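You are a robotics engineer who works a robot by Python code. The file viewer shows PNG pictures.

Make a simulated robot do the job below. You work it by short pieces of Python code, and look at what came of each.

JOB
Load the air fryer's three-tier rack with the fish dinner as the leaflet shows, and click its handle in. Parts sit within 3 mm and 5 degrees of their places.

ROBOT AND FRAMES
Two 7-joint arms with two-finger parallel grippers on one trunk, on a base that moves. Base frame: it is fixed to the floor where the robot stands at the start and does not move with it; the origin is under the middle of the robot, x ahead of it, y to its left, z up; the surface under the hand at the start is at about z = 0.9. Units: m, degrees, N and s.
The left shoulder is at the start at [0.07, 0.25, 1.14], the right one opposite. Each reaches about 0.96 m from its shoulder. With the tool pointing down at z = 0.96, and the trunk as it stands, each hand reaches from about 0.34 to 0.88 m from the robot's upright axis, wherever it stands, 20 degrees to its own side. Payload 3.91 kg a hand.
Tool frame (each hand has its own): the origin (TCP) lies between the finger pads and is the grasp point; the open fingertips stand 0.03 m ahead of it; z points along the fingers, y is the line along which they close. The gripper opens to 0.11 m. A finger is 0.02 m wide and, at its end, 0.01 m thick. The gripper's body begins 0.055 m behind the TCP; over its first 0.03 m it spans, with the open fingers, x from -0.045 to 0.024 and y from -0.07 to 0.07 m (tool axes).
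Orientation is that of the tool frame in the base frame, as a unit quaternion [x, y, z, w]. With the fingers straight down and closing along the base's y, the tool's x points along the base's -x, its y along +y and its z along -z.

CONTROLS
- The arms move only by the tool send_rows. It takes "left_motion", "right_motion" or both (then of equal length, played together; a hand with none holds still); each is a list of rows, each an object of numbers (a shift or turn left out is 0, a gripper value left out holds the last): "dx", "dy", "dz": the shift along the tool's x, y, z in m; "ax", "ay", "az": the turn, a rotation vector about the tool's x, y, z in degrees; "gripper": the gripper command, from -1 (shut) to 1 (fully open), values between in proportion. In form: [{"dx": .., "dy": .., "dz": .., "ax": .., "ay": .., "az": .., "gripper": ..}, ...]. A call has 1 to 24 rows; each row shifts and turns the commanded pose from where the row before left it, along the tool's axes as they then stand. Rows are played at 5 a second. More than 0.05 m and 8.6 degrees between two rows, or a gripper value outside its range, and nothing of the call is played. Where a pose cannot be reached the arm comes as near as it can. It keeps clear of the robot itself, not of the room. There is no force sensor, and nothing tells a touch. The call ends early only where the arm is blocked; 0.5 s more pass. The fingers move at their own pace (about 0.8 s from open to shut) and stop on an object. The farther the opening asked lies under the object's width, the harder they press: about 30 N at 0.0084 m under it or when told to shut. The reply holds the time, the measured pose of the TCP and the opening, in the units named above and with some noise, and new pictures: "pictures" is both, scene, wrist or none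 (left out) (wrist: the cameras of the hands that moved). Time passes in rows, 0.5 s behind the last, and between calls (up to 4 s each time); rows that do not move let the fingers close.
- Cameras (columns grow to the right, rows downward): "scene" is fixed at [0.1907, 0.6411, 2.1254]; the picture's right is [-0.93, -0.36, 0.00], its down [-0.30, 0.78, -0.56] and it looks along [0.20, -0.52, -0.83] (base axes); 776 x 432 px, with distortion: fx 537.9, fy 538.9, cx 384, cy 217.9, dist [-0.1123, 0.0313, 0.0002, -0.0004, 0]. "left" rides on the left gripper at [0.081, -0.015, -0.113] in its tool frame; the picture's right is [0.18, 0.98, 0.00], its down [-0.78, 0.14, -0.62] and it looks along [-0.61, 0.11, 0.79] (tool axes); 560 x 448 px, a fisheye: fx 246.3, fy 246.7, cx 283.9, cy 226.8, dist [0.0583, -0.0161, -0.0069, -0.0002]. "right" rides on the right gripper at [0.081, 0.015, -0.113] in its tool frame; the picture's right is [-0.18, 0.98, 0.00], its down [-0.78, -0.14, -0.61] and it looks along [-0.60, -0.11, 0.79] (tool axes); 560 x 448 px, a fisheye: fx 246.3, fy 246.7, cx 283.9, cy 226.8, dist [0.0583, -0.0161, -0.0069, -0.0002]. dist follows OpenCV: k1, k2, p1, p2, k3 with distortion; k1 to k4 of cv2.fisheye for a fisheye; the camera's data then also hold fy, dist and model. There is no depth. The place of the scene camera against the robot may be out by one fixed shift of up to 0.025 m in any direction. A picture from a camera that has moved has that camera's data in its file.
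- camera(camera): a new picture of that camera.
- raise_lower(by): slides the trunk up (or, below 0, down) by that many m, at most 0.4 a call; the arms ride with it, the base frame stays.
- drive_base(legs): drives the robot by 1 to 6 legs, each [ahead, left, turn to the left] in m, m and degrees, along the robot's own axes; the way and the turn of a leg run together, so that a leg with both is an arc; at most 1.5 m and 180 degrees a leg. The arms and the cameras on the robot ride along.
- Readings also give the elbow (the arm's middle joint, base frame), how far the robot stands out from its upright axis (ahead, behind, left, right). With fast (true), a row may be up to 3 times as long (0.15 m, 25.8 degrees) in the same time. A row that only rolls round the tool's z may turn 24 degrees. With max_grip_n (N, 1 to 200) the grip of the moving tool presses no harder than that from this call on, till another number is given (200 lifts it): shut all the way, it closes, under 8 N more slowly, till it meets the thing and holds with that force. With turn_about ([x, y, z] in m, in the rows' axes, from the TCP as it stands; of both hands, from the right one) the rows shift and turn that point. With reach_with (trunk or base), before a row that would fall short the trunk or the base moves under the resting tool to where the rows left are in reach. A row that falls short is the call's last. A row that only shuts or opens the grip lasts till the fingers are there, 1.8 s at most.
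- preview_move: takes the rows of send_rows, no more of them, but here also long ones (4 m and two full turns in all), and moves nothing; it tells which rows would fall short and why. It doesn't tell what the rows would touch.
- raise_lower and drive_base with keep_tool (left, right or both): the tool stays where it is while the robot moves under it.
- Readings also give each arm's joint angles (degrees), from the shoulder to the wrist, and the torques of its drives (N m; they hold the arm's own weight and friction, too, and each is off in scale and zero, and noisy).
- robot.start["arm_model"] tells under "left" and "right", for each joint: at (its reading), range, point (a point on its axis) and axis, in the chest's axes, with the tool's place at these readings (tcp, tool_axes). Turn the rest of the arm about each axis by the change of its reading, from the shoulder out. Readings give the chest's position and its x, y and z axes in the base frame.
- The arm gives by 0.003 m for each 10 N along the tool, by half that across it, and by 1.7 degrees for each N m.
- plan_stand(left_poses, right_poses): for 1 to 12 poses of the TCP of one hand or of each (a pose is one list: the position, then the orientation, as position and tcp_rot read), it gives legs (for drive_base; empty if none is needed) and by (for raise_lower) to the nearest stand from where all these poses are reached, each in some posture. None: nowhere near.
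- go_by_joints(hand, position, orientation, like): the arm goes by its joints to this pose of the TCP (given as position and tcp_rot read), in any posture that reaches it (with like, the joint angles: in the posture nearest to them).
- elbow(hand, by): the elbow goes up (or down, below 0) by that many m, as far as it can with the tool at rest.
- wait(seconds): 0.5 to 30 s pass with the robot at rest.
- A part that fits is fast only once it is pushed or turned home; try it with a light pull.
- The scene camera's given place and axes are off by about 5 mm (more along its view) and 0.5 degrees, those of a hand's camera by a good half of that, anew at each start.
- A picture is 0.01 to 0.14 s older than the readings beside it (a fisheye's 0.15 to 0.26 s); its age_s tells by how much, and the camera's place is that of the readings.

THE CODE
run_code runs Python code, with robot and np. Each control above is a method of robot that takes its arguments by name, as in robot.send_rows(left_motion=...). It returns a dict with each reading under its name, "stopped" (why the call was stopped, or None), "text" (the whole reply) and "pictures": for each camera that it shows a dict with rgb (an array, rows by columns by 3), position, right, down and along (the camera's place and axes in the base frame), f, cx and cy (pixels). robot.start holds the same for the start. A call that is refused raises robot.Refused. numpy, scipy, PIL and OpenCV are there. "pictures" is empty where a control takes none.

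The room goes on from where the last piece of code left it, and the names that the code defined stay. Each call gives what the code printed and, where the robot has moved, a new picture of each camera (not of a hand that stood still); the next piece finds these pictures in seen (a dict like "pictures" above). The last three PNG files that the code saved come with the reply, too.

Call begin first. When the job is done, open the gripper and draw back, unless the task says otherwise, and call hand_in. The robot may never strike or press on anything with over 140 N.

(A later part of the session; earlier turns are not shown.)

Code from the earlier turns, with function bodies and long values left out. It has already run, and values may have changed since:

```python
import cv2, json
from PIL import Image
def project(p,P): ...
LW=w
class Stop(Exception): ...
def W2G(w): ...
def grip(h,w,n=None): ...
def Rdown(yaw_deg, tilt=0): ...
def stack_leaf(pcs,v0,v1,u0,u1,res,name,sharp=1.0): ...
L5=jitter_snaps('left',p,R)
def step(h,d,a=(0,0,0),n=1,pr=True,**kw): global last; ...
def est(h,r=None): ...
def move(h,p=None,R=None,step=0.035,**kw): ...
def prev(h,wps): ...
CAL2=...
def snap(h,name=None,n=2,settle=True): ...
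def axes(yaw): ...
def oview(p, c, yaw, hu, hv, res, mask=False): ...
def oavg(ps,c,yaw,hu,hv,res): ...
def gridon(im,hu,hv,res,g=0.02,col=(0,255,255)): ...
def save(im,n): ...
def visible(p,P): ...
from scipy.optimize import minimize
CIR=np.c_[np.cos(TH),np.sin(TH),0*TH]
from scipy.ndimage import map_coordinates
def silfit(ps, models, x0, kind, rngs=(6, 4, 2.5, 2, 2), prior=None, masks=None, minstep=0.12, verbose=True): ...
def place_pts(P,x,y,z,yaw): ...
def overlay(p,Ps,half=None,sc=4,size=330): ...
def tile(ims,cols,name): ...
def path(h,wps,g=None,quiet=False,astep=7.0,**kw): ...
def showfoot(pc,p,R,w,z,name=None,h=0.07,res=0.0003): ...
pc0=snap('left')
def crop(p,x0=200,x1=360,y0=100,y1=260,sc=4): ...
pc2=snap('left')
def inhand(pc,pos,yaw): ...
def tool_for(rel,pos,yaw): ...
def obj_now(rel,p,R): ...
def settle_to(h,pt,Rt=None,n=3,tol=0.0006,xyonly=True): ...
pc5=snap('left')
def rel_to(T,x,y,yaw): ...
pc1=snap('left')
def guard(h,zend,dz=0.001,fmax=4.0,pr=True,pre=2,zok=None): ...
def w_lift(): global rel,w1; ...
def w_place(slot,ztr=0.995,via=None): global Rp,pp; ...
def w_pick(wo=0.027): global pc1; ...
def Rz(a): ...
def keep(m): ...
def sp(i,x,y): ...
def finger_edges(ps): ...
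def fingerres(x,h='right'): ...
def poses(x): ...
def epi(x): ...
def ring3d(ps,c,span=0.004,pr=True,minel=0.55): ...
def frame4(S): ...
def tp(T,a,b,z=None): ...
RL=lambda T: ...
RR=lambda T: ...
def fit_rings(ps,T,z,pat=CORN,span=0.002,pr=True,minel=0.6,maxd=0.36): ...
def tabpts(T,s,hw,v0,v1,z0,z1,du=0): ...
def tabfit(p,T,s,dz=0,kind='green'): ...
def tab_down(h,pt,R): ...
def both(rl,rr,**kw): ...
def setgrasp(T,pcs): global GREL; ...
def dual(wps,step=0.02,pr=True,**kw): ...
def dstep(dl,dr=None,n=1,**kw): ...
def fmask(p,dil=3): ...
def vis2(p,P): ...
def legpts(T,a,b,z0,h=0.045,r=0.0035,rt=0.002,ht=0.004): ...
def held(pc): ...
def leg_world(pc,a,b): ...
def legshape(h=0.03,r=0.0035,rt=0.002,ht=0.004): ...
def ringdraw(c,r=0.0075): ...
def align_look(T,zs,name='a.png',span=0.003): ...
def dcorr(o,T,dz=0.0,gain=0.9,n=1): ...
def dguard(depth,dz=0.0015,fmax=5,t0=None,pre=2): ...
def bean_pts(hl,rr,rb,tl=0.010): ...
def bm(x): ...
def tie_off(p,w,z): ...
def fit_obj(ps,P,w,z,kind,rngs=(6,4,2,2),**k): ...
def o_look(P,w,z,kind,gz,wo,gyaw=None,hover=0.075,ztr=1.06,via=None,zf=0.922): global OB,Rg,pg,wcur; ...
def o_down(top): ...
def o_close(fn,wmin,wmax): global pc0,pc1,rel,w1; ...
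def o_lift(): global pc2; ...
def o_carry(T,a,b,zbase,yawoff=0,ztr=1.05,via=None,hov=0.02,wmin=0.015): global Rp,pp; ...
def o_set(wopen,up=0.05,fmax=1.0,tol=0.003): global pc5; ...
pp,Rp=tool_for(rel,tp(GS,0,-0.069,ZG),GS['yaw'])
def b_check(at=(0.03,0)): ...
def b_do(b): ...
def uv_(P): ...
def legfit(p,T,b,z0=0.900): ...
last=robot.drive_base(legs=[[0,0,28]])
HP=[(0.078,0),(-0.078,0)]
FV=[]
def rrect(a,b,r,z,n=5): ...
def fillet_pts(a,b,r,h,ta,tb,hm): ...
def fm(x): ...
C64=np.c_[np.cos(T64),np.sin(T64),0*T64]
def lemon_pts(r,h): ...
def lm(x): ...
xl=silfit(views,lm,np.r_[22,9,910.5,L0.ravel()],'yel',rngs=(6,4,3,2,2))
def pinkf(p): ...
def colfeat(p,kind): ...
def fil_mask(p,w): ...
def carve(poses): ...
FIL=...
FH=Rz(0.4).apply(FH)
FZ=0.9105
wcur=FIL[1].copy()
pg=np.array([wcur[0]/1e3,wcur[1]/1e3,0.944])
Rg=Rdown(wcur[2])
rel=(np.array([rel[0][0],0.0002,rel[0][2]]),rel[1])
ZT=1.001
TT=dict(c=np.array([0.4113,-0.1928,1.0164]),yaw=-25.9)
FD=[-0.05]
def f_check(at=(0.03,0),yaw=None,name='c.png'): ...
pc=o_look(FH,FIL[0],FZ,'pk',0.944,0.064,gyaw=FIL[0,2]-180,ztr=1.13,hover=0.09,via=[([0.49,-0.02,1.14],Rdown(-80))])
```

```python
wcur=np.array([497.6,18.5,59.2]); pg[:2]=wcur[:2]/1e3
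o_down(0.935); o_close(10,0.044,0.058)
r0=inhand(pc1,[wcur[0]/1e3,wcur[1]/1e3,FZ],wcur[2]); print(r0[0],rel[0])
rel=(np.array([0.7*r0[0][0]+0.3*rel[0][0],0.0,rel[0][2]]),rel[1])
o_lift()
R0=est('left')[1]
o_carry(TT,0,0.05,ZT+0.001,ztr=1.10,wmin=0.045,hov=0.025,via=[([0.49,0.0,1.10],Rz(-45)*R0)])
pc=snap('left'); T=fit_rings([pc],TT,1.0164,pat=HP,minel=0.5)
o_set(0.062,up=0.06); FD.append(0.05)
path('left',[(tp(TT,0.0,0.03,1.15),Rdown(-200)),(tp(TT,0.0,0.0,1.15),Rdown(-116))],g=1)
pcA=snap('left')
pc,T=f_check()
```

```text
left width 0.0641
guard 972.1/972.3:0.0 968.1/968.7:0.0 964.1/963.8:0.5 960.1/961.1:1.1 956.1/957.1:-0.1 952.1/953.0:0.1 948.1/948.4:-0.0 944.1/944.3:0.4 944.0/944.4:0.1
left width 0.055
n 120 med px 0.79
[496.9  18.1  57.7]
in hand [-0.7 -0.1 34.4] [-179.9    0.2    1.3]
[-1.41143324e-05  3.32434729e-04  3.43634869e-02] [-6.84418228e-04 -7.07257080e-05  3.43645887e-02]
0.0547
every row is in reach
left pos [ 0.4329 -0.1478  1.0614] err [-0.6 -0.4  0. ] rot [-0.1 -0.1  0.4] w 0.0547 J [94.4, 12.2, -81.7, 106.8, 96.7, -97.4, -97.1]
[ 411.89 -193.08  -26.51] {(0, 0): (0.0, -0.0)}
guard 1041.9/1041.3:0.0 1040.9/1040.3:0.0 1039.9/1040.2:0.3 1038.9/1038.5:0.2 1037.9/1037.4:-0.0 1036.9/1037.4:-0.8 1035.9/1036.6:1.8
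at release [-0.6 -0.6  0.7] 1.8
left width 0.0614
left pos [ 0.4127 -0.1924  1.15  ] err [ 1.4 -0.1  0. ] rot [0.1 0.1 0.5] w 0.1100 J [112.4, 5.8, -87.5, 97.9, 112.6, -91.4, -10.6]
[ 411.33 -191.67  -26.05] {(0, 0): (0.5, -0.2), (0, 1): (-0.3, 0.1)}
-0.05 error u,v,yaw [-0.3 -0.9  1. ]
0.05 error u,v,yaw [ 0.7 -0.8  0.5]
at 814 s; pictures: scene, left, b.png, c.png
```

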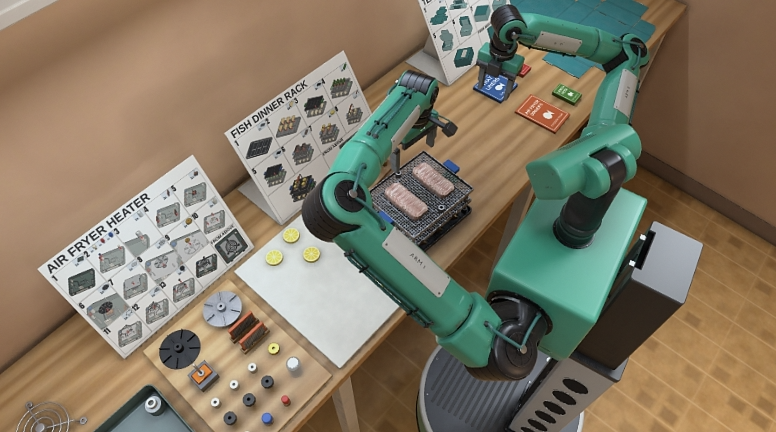

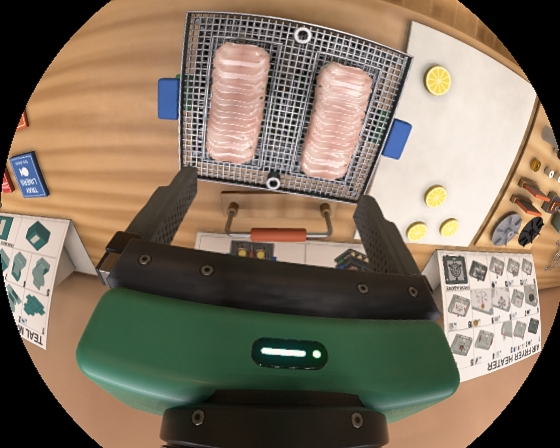

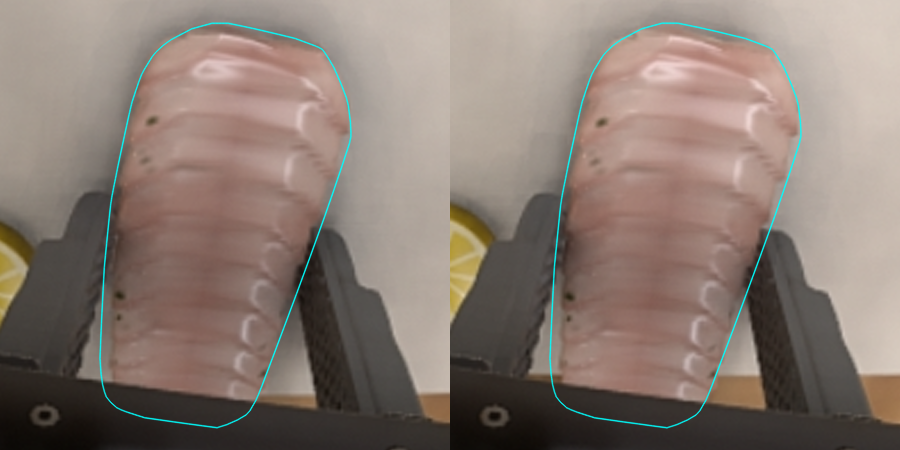

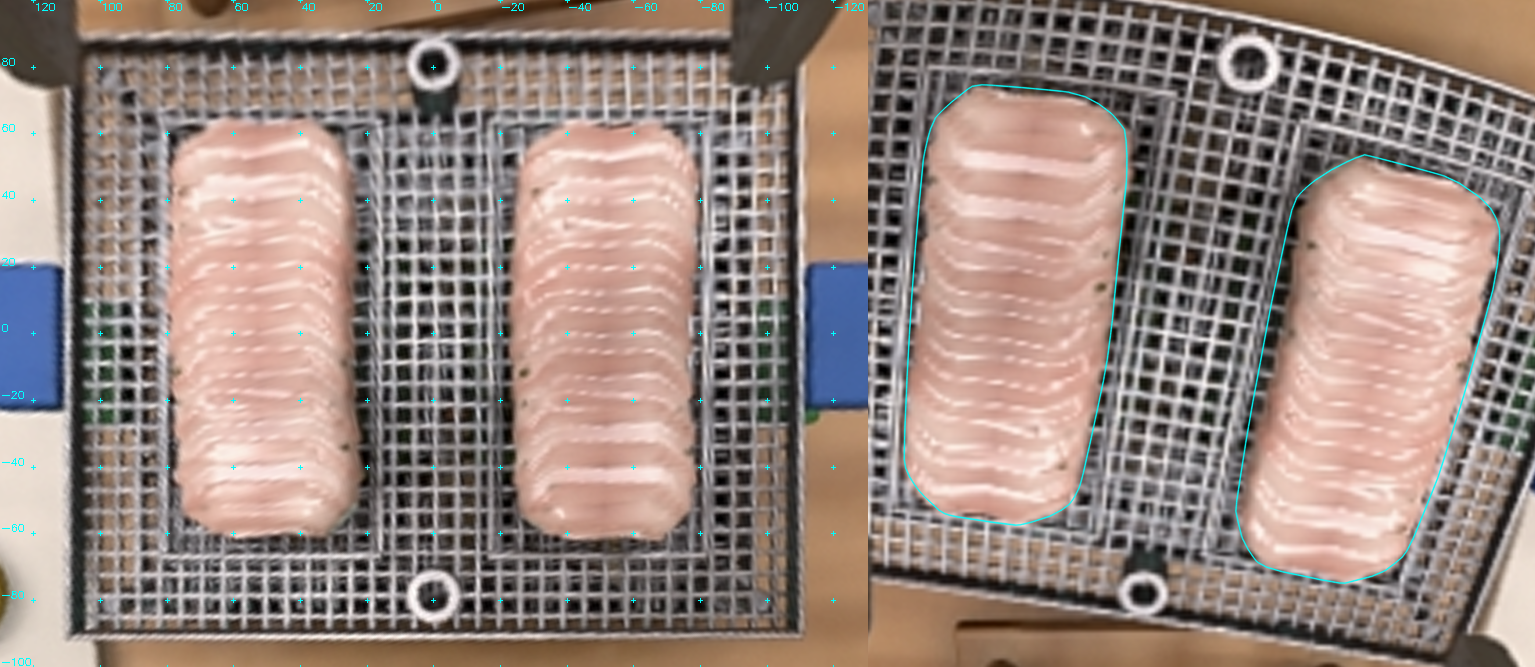

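```python
def bl(p):
    if '_b' not in p:
        f=p['rgb'].astype(np.float32); p['_b']=f[...,2]/(f[...,:2].mean(2)+5)
    return p['_b']
def sb(p,P):
    uv=project(p,P); return map_coordinates(bl(p),[uv[...,1],uv[...,0]],order=1,mode='nearest')
LR=np.linspace(0.006,0.016,8); LA=np.arange(10)*np.pi/5
def lemon_score(p,c,ph):
    def pts(a,r): return np.array(c)+np.stack([np.outer(r,np.cos(a)),np.outer(r,np.sin(a)),np.zeros((len(r),len(a)))],-1)
    a=LA+np.radians(ph)
    s=sb(p,pts(a,LR)).mean()-0.5*sb(p,pts(a+np.pi/14,LR)).mean()-0.5*sb(p,pts(a-np.pi/14,LR)).mean()
    s+=0.5*(sb(p,pts(a+np.pi/10,np.array([0.0197]))).mean()-sb(p,pts(a+np.pi/10,np.array([0.0165]))).mean())
    return s
def fit_lemon(ps,c,freez=False,span=3):
    c=np.array(c,float)
    best=max((sum(lemon_score(p,c+[a/1e3,b/1e3,0],ph) for p in ps[:2]),a,b,ph) for a in np.arange(-span,span+.1,1.5) for b in np.arange(-span,span+.1,1.5) for ph in range(0,36,6))
    x0=np.array([best[1],best[2],best[3]/4]+([0] if freez else []),float)
    f=lambda x:-sum(lemon_score(p,c+[x[0]/1e3,x[1]/1e3,x[3]/1e3 if freez else 0],x[2]*4) for p in ps)
    r=minimize(f,x0,method='Nelder-Mead',options=dict(initial_simplex=np.vstack([x0,x0+np.eye(len(x0))*0.7]),xatol=0.02,fatol=1e-4))
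    x=r.x; return c+[x[0]/1e3,x[1]/1e3,x[3]/1e3 if freez else 0],(x[2]*4)%36,-r.fun/len(ps)
LEM=[]
for w in xl[3:].reshape(-1,2):
    c=np.r_[w/1e3,0.918]
    ps=sorted([p for p in FV+CAL2[:10] if visible(p,c+CIR*0.024)],key=lambda p:(c-p['position'])[2]/np.linalg.norm(c-p['position']))[:8]
    c,ph,s=fit_lemon(ps,c,True); LEM.append((c,ph)); print(np.round(c,4),round(ph,1),round(s,2),len(ps))
# leaflet top view
res=0.00005; v0,v1,u0,u1=LW*0.11,LW*0.41,0.0,0.10
stack_leaf(L5,v0,v1,u0,u1,res,'big.png',sharp=0.8)
big=np.array(Image.open('big.png')); print(big.shape)
f=big.astype(float); yel=((f[...,0]+f[...,1])/2-f[...,2]>45)&(f[...,1]>0.8*f[...,0])&(f[...,0]>110)
n,lab,st,cen=cv2.connectedComponentsWithStats(cv2.morphologyEx(yel.astype(np.uint8),cv2.MORPH_OPEN,np.ones((41,41),np.uint8)))
LC=cen[1:][st[1:,4]>20000]; print(LC,st[1:][st[1:,4]>20000])
blue=(f[...,2]-f[...,0]>35); n,lab,st2,cen2=cv2.connectedComponentsWithStats(cv2.morphologyEx(blue.astype(np.uint8),cv2.MORPH_OPEN,np.ones((31,31),np.uint8))); print(cen2[1:],st2[1:])
red=(f[...,0]-f[...,1]>60)&(f[...,0]-f[...,2]>70); n,lab,st3,cen3=cv2.connectedComponentsWithStats(cv2.morphologyEx(red.astype(np.uint8),cv2.MORPH_OPEN,np.ones((31,31),np.uint8))); print(cen3[1:],st3[1:])
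avg=np.mean([cv2.getRectSubPix(big,(360,360),tuple(c)) for c in LC],0)
A=np.linspace(0,2*np.pi,360,endpoint=False); pr_=np.mean([map_coordinates(avg[...,2],[179.5-r*np.cos(A),179.5-r*np.sin(A)],order=1) for r in np.linspace(50,100,8)],0)
Fq=np.fft.rfft(pr_); print('harmonics',np.round(np.abs(Fq[6:14])),'phase of spokes from up',(-np.degrees(np.angle(Fq[10]))/10)%36)
save(np.hstack([cv2.resize(np.clip((avg-avg.mean())*1.5+140,0,255).astype(np.uint8),(600,600)),cv2.resize(big[300:1700,560:2300],(746,600),interpolation=cv2.INTER_AREA)]),'a.png')
import os; os.remove('big.png')
```

```text
[0.4218 0.0321 0.9198] 1.5 0.22 8
[0.6267 0.0325 0.9201] 3.6 0.28 8
[ 0.7021 -0.0011  0.9203] 34.6 0.23 8
[0.7142 0.0765 0.92  ] 22.6 0.1 4
(2000, 2483, 3)
[[1775.94637512  808.70629323]
 [1099.65117999  810.66961951]
 [1099.32388549 1190.71351729]
 [1776.69566922 1189.43912873]] [[ 1644   675   267   270 58126]
 [  967   678   267   267 58136]
 [  966  1049   268   281 60049]
 [ 1643  1050   268   276 58673]]
[[2268.11649666  992.49825302]
 [ 597.89896552  998.25015081]] [[ 2192   846   155   290 42645]
 [  517   851   160   294 44757]]
[[1439.04634731  994.47931116]] [[ 1392   741    94   508 46281]]
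harmonics [  35.  106.  130.   69. 1704.   13.   57.   65.] phase of spokes from up 18.254344203704587
at 814 s; pictures: a.png
```

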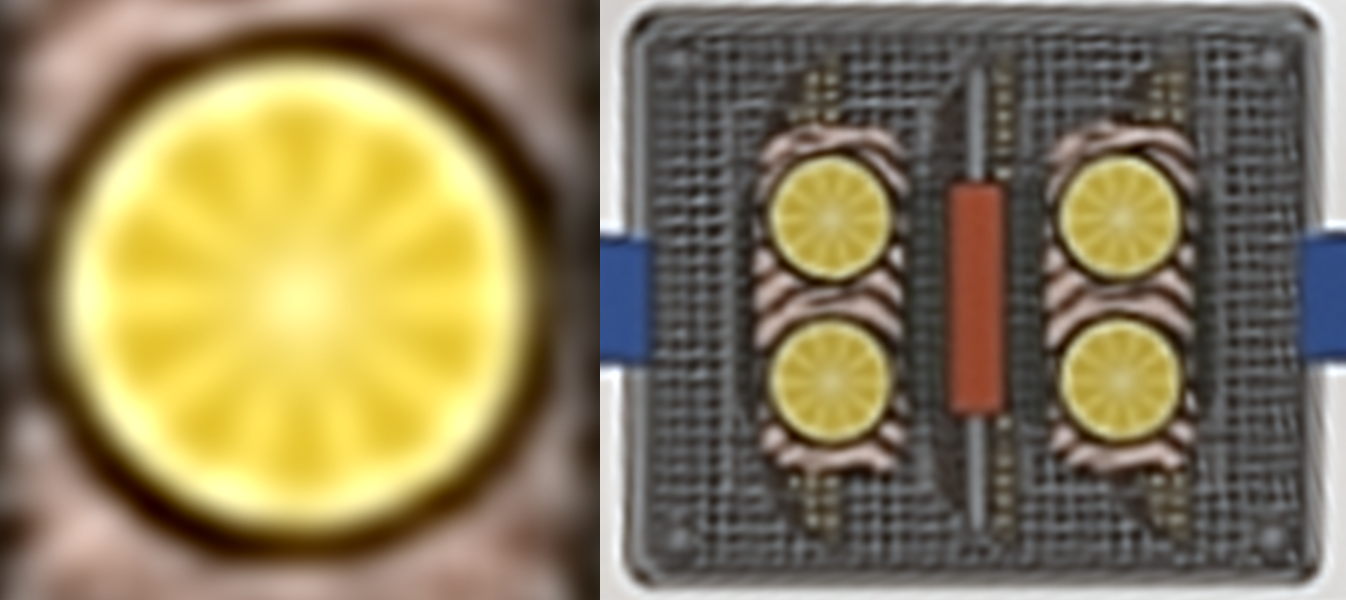

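```python
LZ=0.920
def l_look(k,pref,via=None,ztr=1.13):
    global pg,Rg,lc,lph
    c,ph=LEM[k]; gy=pref+((ph-18-pref+18)%36-18); p0,R0=est('left')
    pg=np.array([c[0],c[1],0.9418]); Rg=Rdown(gy)
    wps=[([p0[0],p0[1],max(p0[2],ztr)],R0)]+(via or [])+[([pg[0],pg[1],ztr],Rg),(pg+[0,0,0.085],Rg)]
    if 'every row' not in prev('left',wps+[(pg,Rg)])['text']: raise Stop()
    path('left',wps,g=W2G(0.075))
    pc=snap('left'); lc,lph,s=fit_lemon([pc],[c[0],c[1],LZ]); print(np.round(lc,4),round(lph,1),round(s,2),'was',np.round(c,4),round(ph,1))
    gy=pref+((lph-18-pref+18)%36-18); Rg=Rdown(gy); pg[:2]=lc[:2]; print('gripper yaw',gy)
    tile([overlay(pc,[lc+C64*0.0225,lc+C64*0.002],size=470),cv2.resize(showfoot(pc,pg,Rg,0.056,0.918),(470,470))],2,'a.png')
l_look(0,-100,via=[([0.45,-0.05,1.14],Rdown(-70))])
```

```text
every row is in reach
left pos [0.4219 0.033  1.0252] err [ 0.1  0.9 -1.6] rot [-0.1  0.1 -0. ] w 0.0748 J [107.6, 39.0, -100.3, 130.6, 100.8, -81.9, 13.1]
[0.4222 0.0323 0.92  ] 1.6 0.22 was [0.4218 0.0321 0.9198] 1.5
gripper yaw -88.39870927489402
at 820 s; pictures: scene, left, a.png
```

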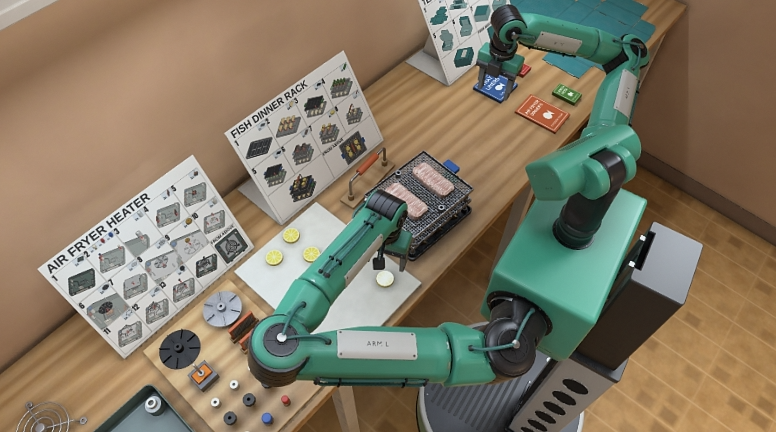

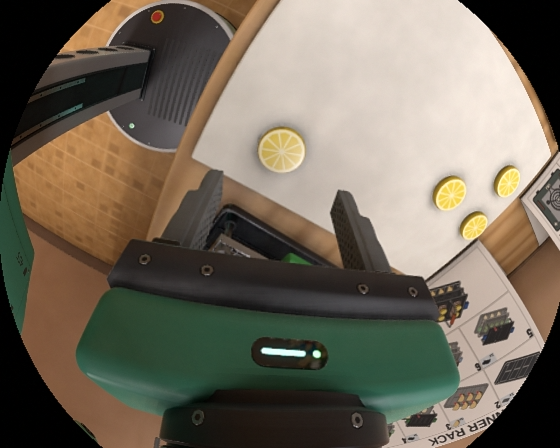

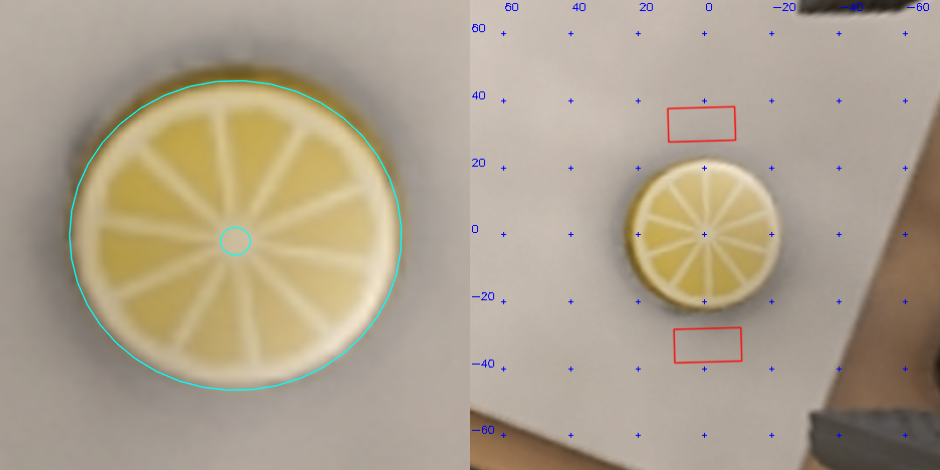

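```python
LD=[]
def l_pick():
    global pc1,rel,pc2
    grip('left',0.056,200)
    move('left',[pg[0],pg[1],0.962],Rg,step=0.012,quiet=True)
    settle_to('left',pg,Rg,n=2,tol=0.001)
    f=guard('left',pg[2]+0.001,dz=0.003,fmax=3)
    if f>3: raise Stop()
    settle_to('left',pg,Rg,n=3,tol=0.0007,xyonly=False)
    grip('left',0,5); pc1=snap('left')
    if not 0.040<pc1['w']<0.049: print('odd width'); raise Stop()
    c,ph,s=fit_lemon([pc1],lc); rel=inhand(pc1,c,ph); print('in hand',np.round(rel[0]*1e3,1),round(ph,1),round(s,2))
    step('left',[0,0,0.012],n=3,pr=False); pc2=snap('left'); print(pc2['w'])
    po,Ro=obj_now(rel,pc2['tcp'],pc2['rot'])
    tile([overlay(pc1,[c+C64*0.0225,c+C64*0.002],size=400),overlay(pc2,[po+C64*0.0225,po+C64*0.002],size=400)],2,'b.png')
    if pc2['w']<0.04: raise Stop()
ZL=1.033
def l_place(a,b,via=None,lo=0.005,hi=0.008):
    global pp,Rp,pc5
    # keep the hand square to the fillet; the spokes then run as in the leaflet
    Rp=Rdown(TT['yaw']); yaw_now=(Rp*rel[1]).as_euler('xyz',degrees=True)[2]
    dy=(TT['yaw']+18-yaw_now+18)%36-18
    pp,Rp=tool_for(rel,tp(TT,a,b-0.0003,ZL),yaw_now+dy); print('extra turn',round(dy,1))
    p0,R0=est('left'); ztr=1.115
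    wps=[([p0[0],p0[1],ztr],R0)]+(via or [])+[([pp[0],pp[1],ztr],Rp),(pp,Rp)]
    if 'every row' not in prev('left',wps)['text']: raise Stop()
    path('left',[([p0[0],p0[1],ztr],None,0.02)]+[(a_,b_,0.025) for a_,b_ in (via or [])]+[([pp[0],pp[1],ztr],Rp,0.025),(pp+[0,0,0.022],Rp,0.012)])
    if last['left_gripper_width']<0.04: print('lost'); raise Stop()
    move('left',pp+[0,0,hi],Rp,step=0.006,quiet=True)
    pc=settle_to('left',pp,Rp); fit_rings([pc],TT,1.0164,pat=HP,minel=0.5) if vis2(pc,tp(TT,-0.078,0)+CIR*0.008) else None
    f=guard('left',pp[2]-lo,fmax=1.3)
    pc5=snap('left'); print('at release',np.round((pc5['tcp']-pp)*1e3,1),round(f,1))
def l_release(a,b):
    grip('left',0.054); step('left',[0,0,0.04],n=4,pr=False); LD.append((a,b))
    move('left',tp(TT,0.03,0,1.15),Rdown(TT['yaw']),g=1,quiet=True)
    pc=snap('left'); T=fit_rings([pc],TT,1.0164,pat=HP)
    for a,b in LD:
        c,ph,s=fit_lemon([pc],tp(T,a,b,ZL)); print((a,b),'error u,v',np.round(rel_to(T,c[0],c[1],0)[:2]-[a*1e3,b*1e3],1),'spokes',round((ph-T['yaw'])%36-18,1),round(s,2))
    save(gridon(oview(pc,tp(T,0,0,ZL),T['yaw'],0.09,0.12,0.0003),0.09,0.12,0.0003),'c.png')
    return pc
l_pick(); l_place(0.028,-0.05)
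```

```text
left width 0.0556
guard 959.7/960.2:0.0 956.7/956.9:0.0 953.7/953.3:-0.5 950.7/950.4:-0.1 947.7/947.2:-0.3 944.7/944.5:-0.1 942.8/941.9:-0.4
left width 0.0434
in hand [ 0.1  0.2 22.5] 1.8 0.19
0.0433
extra turn -0.3
every row is in reach
left pos [ 0.4159 -0.252   1.0773] err [ 1.4 -2.1 -0.2] rot [ 0.1 -0.4  0. ] w 0.0433 J [116.5, -3.7, -102.3, 91.1, 116.6, -76.8, 74.7]
[ 411.67 -192.1   -26.37] {(0, 1): (-0.0, 0.0)}
guard 1062.3/1062.8:0.0 1061.3/1061.8:0.0 1060.3/1060.4:0.3 1059.3/1059.8:-0.1 1058.3/1059.8:-0.7 1057.3/1058.4:0.2 1056.3/1057.1:-0.2 1055.3/1057.0:3.2
at release [-0.2 -0.5  2.1] 3.2
at 845 s; pictures: scene, left, b.png
```

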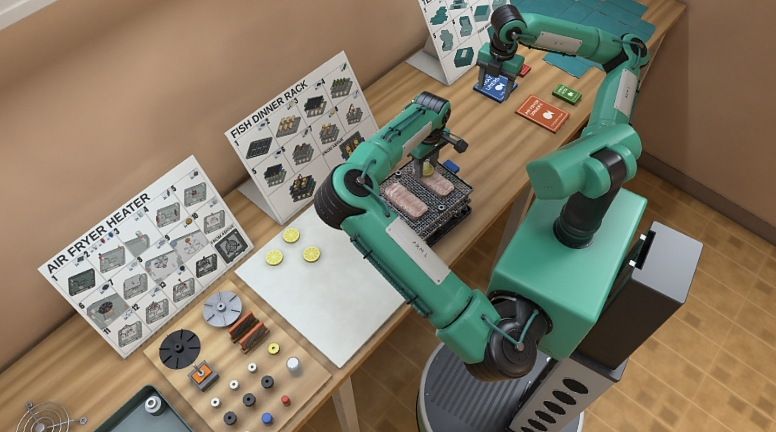

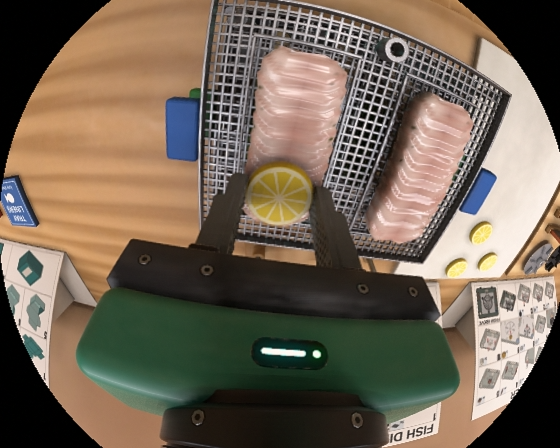

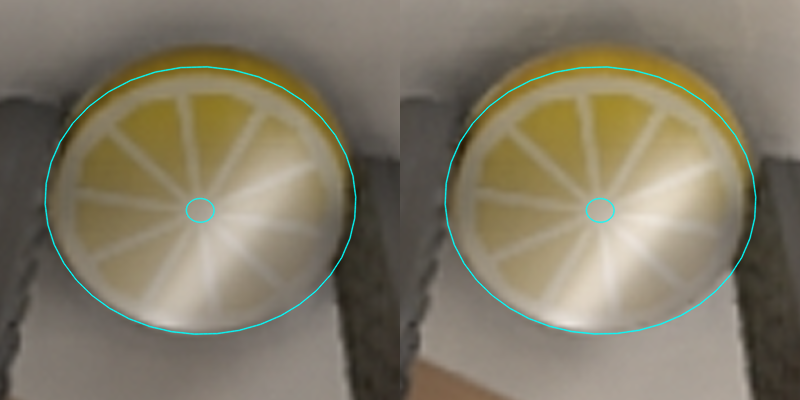

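```python
ZL=1.0348
pc=l_release(0.028,-0.05)
l_look(1,-26,via=[([0.52,-0.06,1.14],Rdown(-26))])
```

```text
left width 0.0544
[ 411.61 -191.63  -25.96] {(0, 0): (0.5, -0.2), (0, 1): (-0.3, 0.1)}
(0.028, -0.05) error u,v [-0.1 -1.4] spokes -0.1 0.08
every row is in reach
left pos [0.625  0.0334 1.0268] err [-1.7  0.8  0. ] rot [-0.  -0.2  0.4] w 0.0754 J [111.1, 34.4, -111.9, 97.3, 105.9, -78.4, 55.8]
[0.6258 0.0328 0.92  ] 3.6 0.36 was [0.6267 0.0325 0.9201] 3.6
gripper yaw -14.385226868864201
at 854 s; pictures: scene, left, c.png, a.png
```

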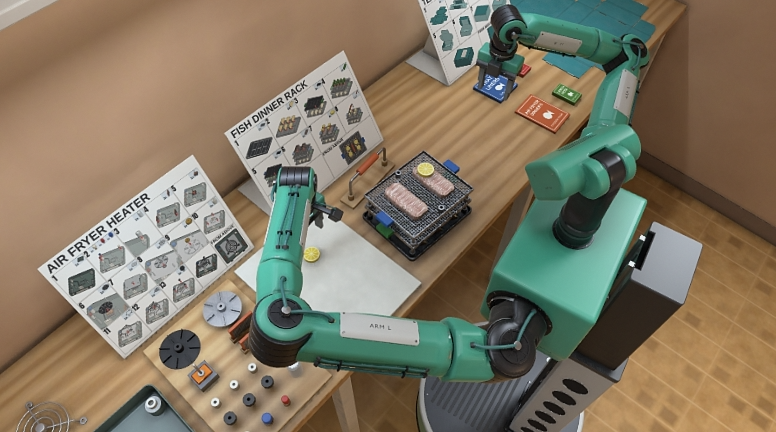

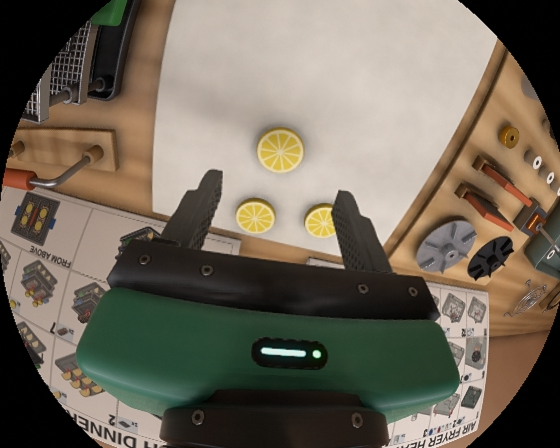

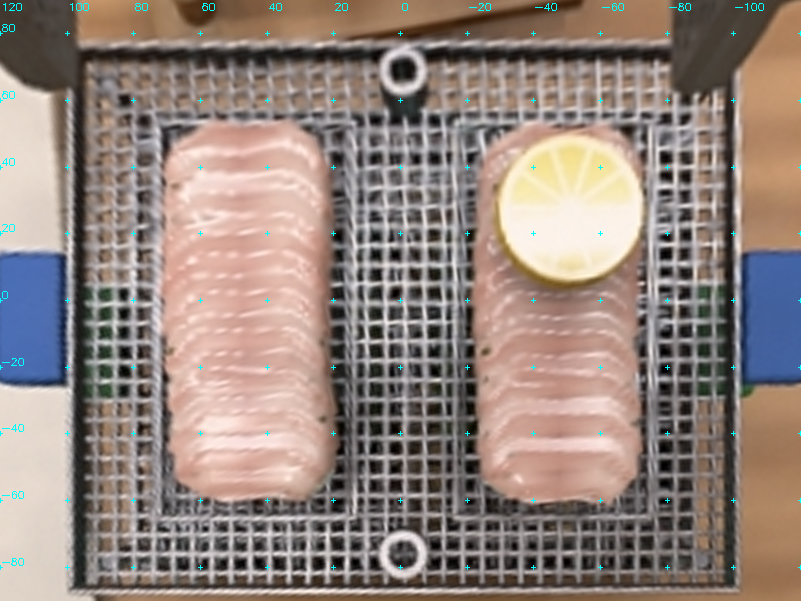

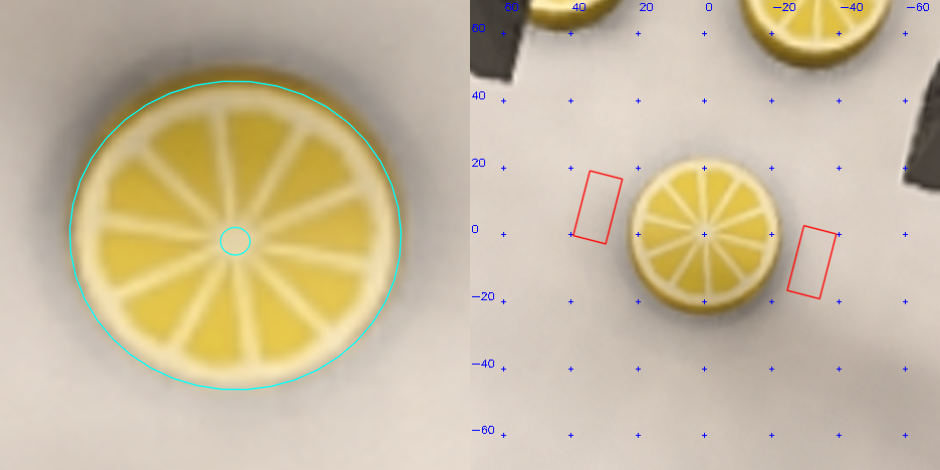

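```python
TT['c']=np.array([0.4116,-0.1918,1.0164])
l_pick(); l_place(-0.028,-0.05,lo=0.003,hi=0.006)
if abs(pc5['tcp'][2]-pp[2])<0.002:
    pc=l_release(-0.028,-0.05)
    l_look(2,-26,via=[([0.52,-0.06,1.14],Rdown(-26))])
```

```text
left width 0.0557
guard 959.8/959.2:0.0 956.8/957.7:0.0 953.8/954.5:-0.2 950.8/951.3:-0.3 947.8/949.0:-0.3 944.8/945.8:-0.7 942.8/943.9:-0.2
left width 0.0426
in hand [-1.   0.2 22.6] 3.0 0.48
0.0426
extra turn 0.7
every row is in reach
left pos [ 0.3635 -0.2231  1.0781] err [ 0.   1.5 -1.3] rot [ 0.1 -0.2  0.4] w 0.0426 J [118.5, -1.9, -100.3, 101.3, 116.4, -74.8, 84.0]
[ 411.79 -191.46  -26.43] {(0, 1): (0.0, -0.0)}
guard 1063.1/1062.5:0.0 1062.1/1061.8:0.0 1061.1/1061.1:0.4 1060.1/1059.7:0.1 1059.1/1058.7:0.1 1058.1/1058.7:-0.3 1057.1/1057.8:0.5 1056.1/1057.0:1.5
at release [ 0.3 -1.3  0.1] 1.5
left width 0.0541
[ 411.64 -191.84  -26.05] {(0, 0): (0.6, -0.2), (0, 1): (-0.3, 0.2)}
(0.028, -0.05) error u,v [ 0.3 -1.5] spokes 0.2 0.08
(-0.028, -0.05) error u,v [ 0.4 -1.5] spokes -0.1 0.31
every row is in reach
left pos [ 0.7015 -0.0024  1.0265] err [-0.6 -1.3 -0.3] rot [0.  0.  0.1] w 0.0760 J [106.0, 25.7, -109.1, 77.9, 106.7, -81.5, 41.2]
[ 7.019e-01 -8.000e-04  9.200e-01] 34.6 0.38 was [ 0.7021 -0.0011  0.9203] 34.6
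gripper yaw -19.370650189063262
at 889 s; pictures: scene, left, b.png, c.png, a.png
```

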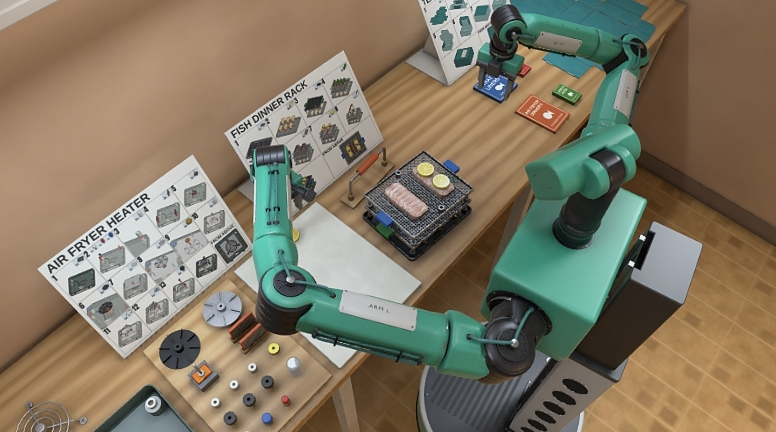

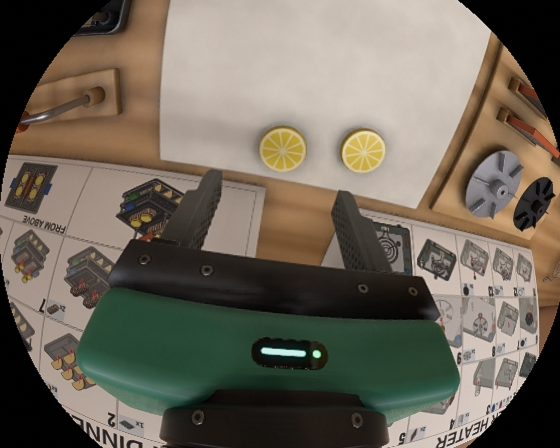

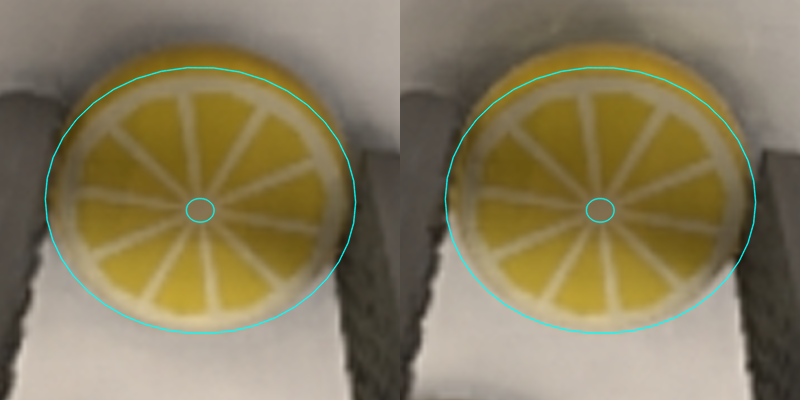

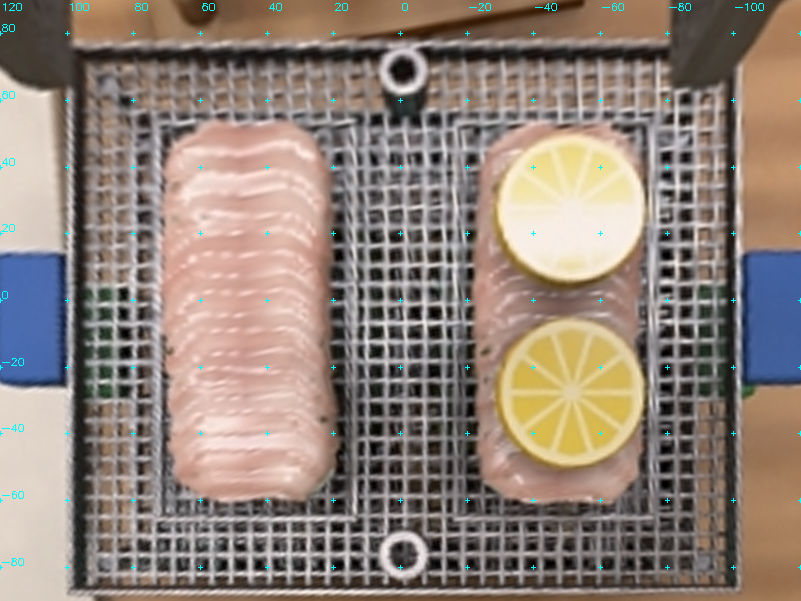

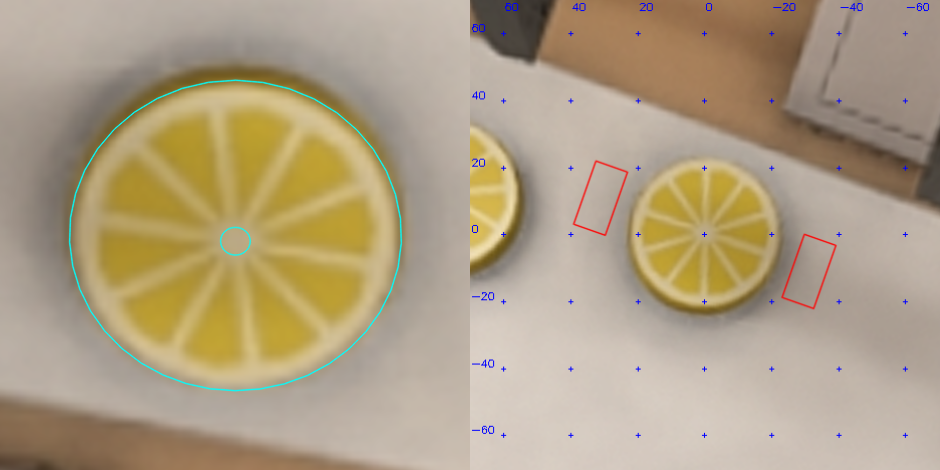

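```python
l_pick(); l_place(0.028,0.0506,lo=0.003,hi=0.006)
if abs(pc5['tcp'][2]-pp[2])<0.002:
    pc=l_release(0.028,0.05)
    l_look(3,-26,via=[([0.52,-0.06,1.14],Rdown(-26))])
```

```text
left width 0.0561
guard 958.2/959.2:0.0 955.2/955.6:0.0 952.2/952.4:0.2 949.2/949.6:0.5 946.2/946.5:0.1 943.2/942.8:-0.2 942.8/942.6:0.1
left width 0.0443
in hand [-0.4  0.2 20.8] 34.9 0.47
0.0443
extra turn -0.2
every row is in reach
left pos [ 0.4563 -0.1575  1.0752] err [-2.1  1.2 -2.4] rot [ 0.2  0.1 -0.1] w 0.0443 J [114.8, 10.6, -102.4, 101.6, 112.7, -78.3, 71.7]
[ 411.48 -191.92  -25.69] {(0, 1): (-0.0, 0.0)}
guard 1061.4/1061.1:0.0 1060.4/1060.1:0.0 1059.4/1058.5:-0.1 1058.4/1057.5:0.0 1057.4/1057.5:-0.4 1056.4/1056.0:1.2 1055.4/1055.9:1.2 1054.4/1055.4:4.0
at release [-0.2 -0.5  0.2] 4.0
left width 0.0542
[ 411.54 -191.93  -25.94] {(0, 0): (0.6, -0.2), (0, 1): (-0.3, 0.1)}
(0.028, -0.05) error u,v [-0.  -1.4] spokes 0.2 0.09
(-0.028, -0.05) error u,v [ 0.3 -1.4] spokes 0.1 0.31
(0.028, 0.05) error u,v [1.8 2.9] spokes 1.7 0.16
every row is in reach
left pos [0.7129 0.0776 1.0276] err [-1.2  1.2  0.8] rot [-0.  -0.1  0.1] w 0.0747 J [106.0, 35.0, -108.0, 81.3, 104.2, -83.4, 24.2]
[0.714  0.0766 0.92  ] 22.3 0.38 was [0.7142 0.0765 0.92  ] 22.6
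gripper yaw -31.740151175489423
at 927 s; pictures: scene, left, b.png, c.png, a.png
```

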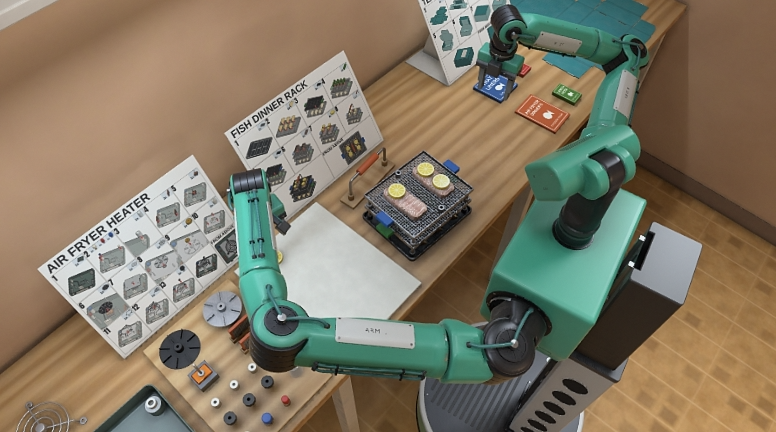

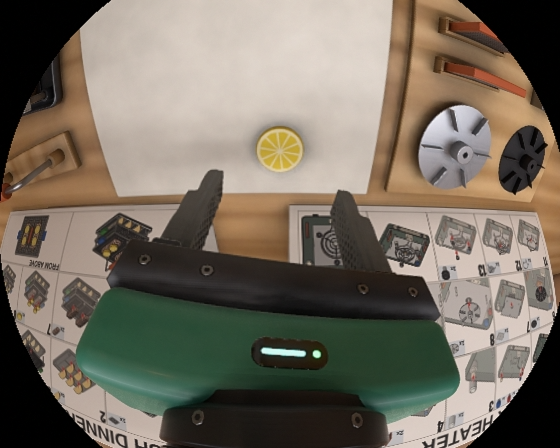

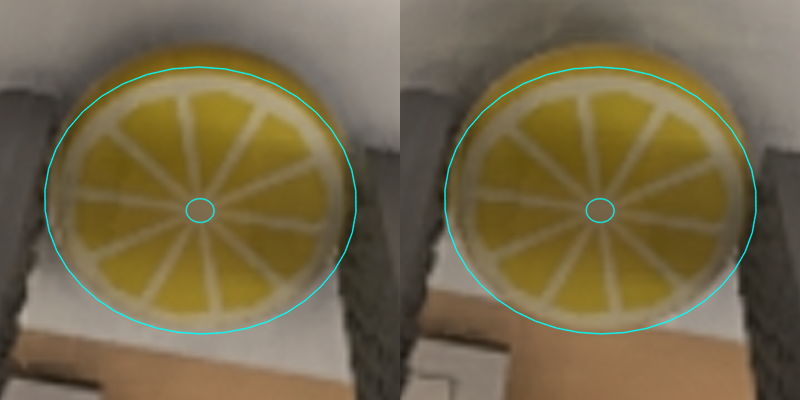

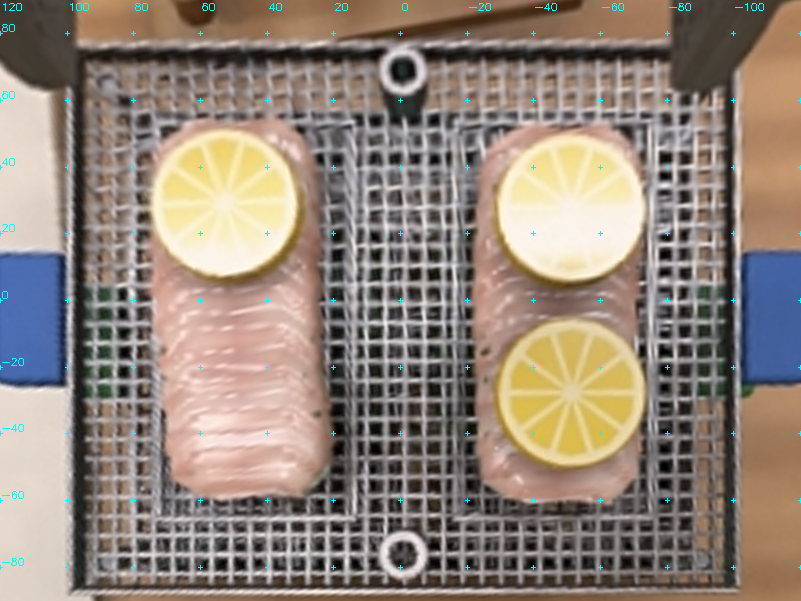

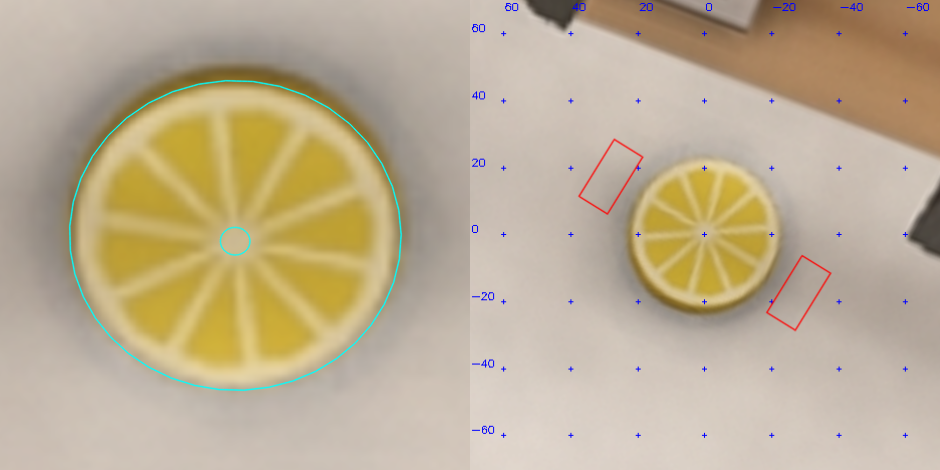

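```python
def top_survey(poses=((0.03,0.0,-26),(0.0,0.0,-116),(0.03,0.03,-70),(0.01,-0.02,15)),z=1.15):
    ps=[]
    for a,b,yaw in poses:
        p=tp(TT,0,0,z)+axes(yaw)[0]*0.035
        move('left',p,Rdown(yaw),g=1,quiet=True); ps.append(snap('left'))
    return ps
def lem_mask(p,T):
    m=fmask(p)
    m[cv2.dilate((pinkf(p)<-0.35).astype(np.uint8)*(cv2.blur(colfeat(p,'yel'),(3,3))>0.35).astype(np.uint8),np.ones((5,5),np.uint8))>0]=0
    for a,b in LD: cv2.fillConvexPoly(m,cv2.convexHull(project(p,np.vstack([tp(T,a,b,zz)+C64*0.0255 for zz in (ZL,ZL-0.01)])).round().astype(np.int32)),0)
    return m
def top_measure(ps):
    out={}
    for p in ps:
        T=fit_rings([p],TT,1.0164,pat=HP,pr=False); row=[]
        for b in FD:
            t=tp(T,0,b); w=silfit([p],lambda x:[place_pts(FH,x[0]/1e3,x[1]/1e3,ZT+0.001,x[2])],[t[0]*1e3,t[1]*1e3,T['yaw']],'pk',rngs=(5,3,2,2),masks=[lem_mask(p,T)],verbose=False)
            e=rel_to(T,w[0]/1e3,w[1]/1e3,w[2])-[0,b*1e3,0]; out.setdefault(('fillet',b),[]).append(e)
        for a,b in LD:
            c,ph,s=fit_lemon([p],tp(T,a,b,ZL)); out.setdefault(('lemon',a,b),[]).append(np.r_[rel_to(T,c[0],c[1],0)[:2]-[a*1e3,b*1e3],(ph-T['yaw'])%36-18])
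        out.setdefault('tier',[]).append(np.r_[T['c'][:2]*1e3,T['yaw']])
    for k,v in out.items(): print(k,'mean',np.round(np.mean(v,0),1),'each',np.round(v,1).tolist())
    return {k:np.mean(v,0) for k,v in out.items()}
p0,R0=est('left'); path('left',[([p0[0]-0.02,p0[1],1.14],R0),([0.52,-0.06,1.15],Rdown(-26))],quiet=True)
TV5=top_survey(); E=top_measure(TV5)
for a,b in LD: print(fit_lemon(TV5,tp(TT,a,b,ZL),True))
save(gridon(oavg(TV5,tp(TT,0,0,1.016),TT['yaw'],0.10,0.13,0.00025),0.10,0.13,0.00025),'a.png')
```

```text
('fillet', -0.05) mean [-0.6 -0.4  0.7] each [[-0.6, -0.9, 1.4], [-1.0, -0.3, 0.4], [-0.5, -0.5, 0.7], [-0.1, -0.0, 0.4]]
('fillet', 0.05) mean [1.6 2.5 2.4] each [[1.5, 3.5, 2.5], [1.2, 2.4, 2.4], [2.1, 2.4, 2.6], [1.4, 1.9, 2.2]]
('lemon', 0.028, -0.05) mean [-0.1 -1.4 -0.1] each [[0.2, -1.5, 0.3], [-0.4, -1.3, 0.1], [0.2, -1.6, -0.3], [-0.4, -1.3, -0.5]]
('lemon', -0.028, -0.05) mean [ 0.4 -1.5  0. ] each [[0.5, -1.7, 0.0], [0.1, -1.3, -0.1], [0.6, -1.6, 0.0], [0.5, -1.4, 0.1]]
('lemon', 0.028, 0.05) mean [1.7 2.8 1.4] each [[1.8, 2.7, 1.2], [1.3, 3.0, 1.4], [2.1, 3.0, 1.6], [1.6, 2.7, 1.6]]
tier mean [ 411.4 -192.1  -26. ] each [[411.7, -191.6, -26.0], [411.8, -193.0, -25.8], [411.3, -191.9, -26.1], [410.7, -192.0, -26.0]]
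(array([ 0.41399725, -0.25014745,  1.03639723]), np.float64(28.32981115964568), np.float64(0.10454152524471283))
(array([ 0.36417479, -0.22599383,  1.03648548]), np.float64(27.78373125743842), np.float64(0.3077008128166199))
(array([ 0.46081845, -0.15766826,  1.03645972]), np.float64(29.69241355504205), np.float64(0.10544832050800323))
at 941 s; pictures: scene, left, a.png
```

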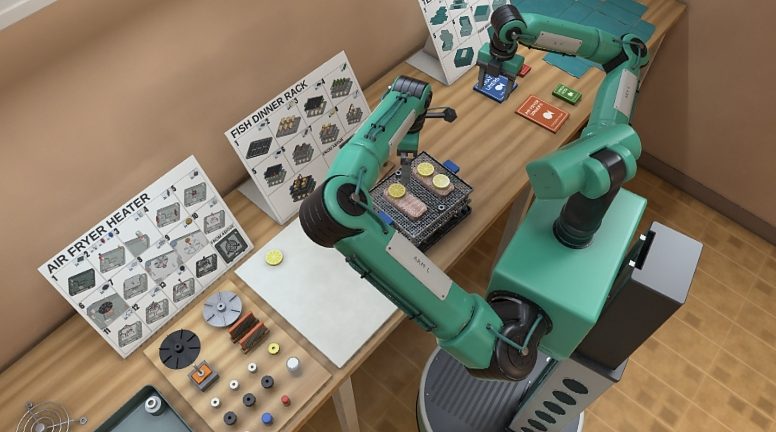

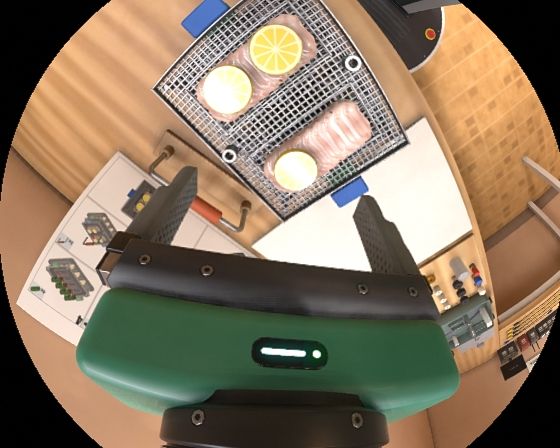

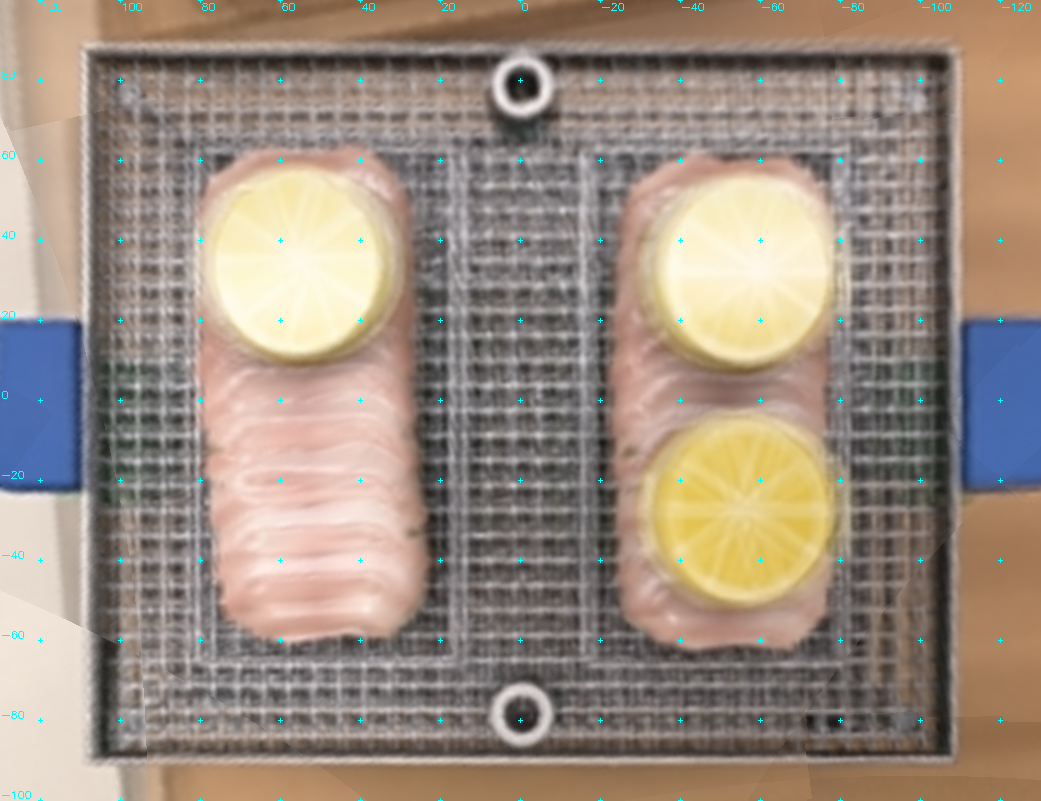

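```python
ZL=1.0364; TT=dict(c=np.array([0.4114,-0.1921,1.0164]),yaw=-25.97)
e=E[('fillet',0.05)]
cf=tp(TT,e[0]/1e3,0.05+e[1]/1e3,1.002); yf=TT['yaw']+e[2]
pg=cf.copy(); pg[2]=1.038; Rg=Rdown(yf)
move('left',[pg[0],pg[1],1.11],Rg,g=W2G(0.066)); pc=snap('left')
save(showfoot(pc,pg,Rg,0.066,1.018),'a.png')
move('left',[pg[0],pg[1],1.076],Rg,step=0.01,quiet=True)
settle_to('left',pg,Rg,n=2,tol=0.001)
f=guard('left',pg[2],dz=0.004,fmax=3)
if f>3: raise Stop()
settle_to('left',pg,Rg,n=3,tol=0.0007,xyonly=False)
pc0=snap('left'); grip('left',0,10); pc1=snap('left')
c3,ph,s=fit_lemon([pc1],tp(TT,0.0293,0.0526,ZL)) ; print(c3,s)
rel=inhand(pc1,cf,yf); print(rel[0],rel[1].as_euler('xyz',degrees=True))
save(np.hstack([crop(p,190,370,80,260,sc=3) for p in (pc0,pc1)]),'b.png')
```

```text
left pos [ 0.4359 -0.147   1.1092] err [ 0.1 -1.4 -0.8] rot [-0.2  0.3 -0. ] w 0.0823 J [118.7, 12.0, -100.5, 104.4, 116.5, -79.5, 75.6]
guard 1072.7/1073.0:0.0 1068.7/1069.4:0.0 1064.7/1064.4:0.1 1060.7/1060.8:0.1 1056.7/1056.9:1.0 1052.7/1052.8:-0.6 1048.7/1049.5:0.1 1044.7/1044.9:0.2 1040.7/1041.4:-0.4 1038.0/1038.3:-0.7
left width 0.055
[ 0.46039933 -0.15693067  1.0364    ] 0.37647131085395813
[ 0.00190132 -0.00059228  0.03602482] [ 1.79955393e+02 -2.50083225e-02 -1.79795925e+02]
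at 958 s; pictures: scene, left, a.png, b.png
```

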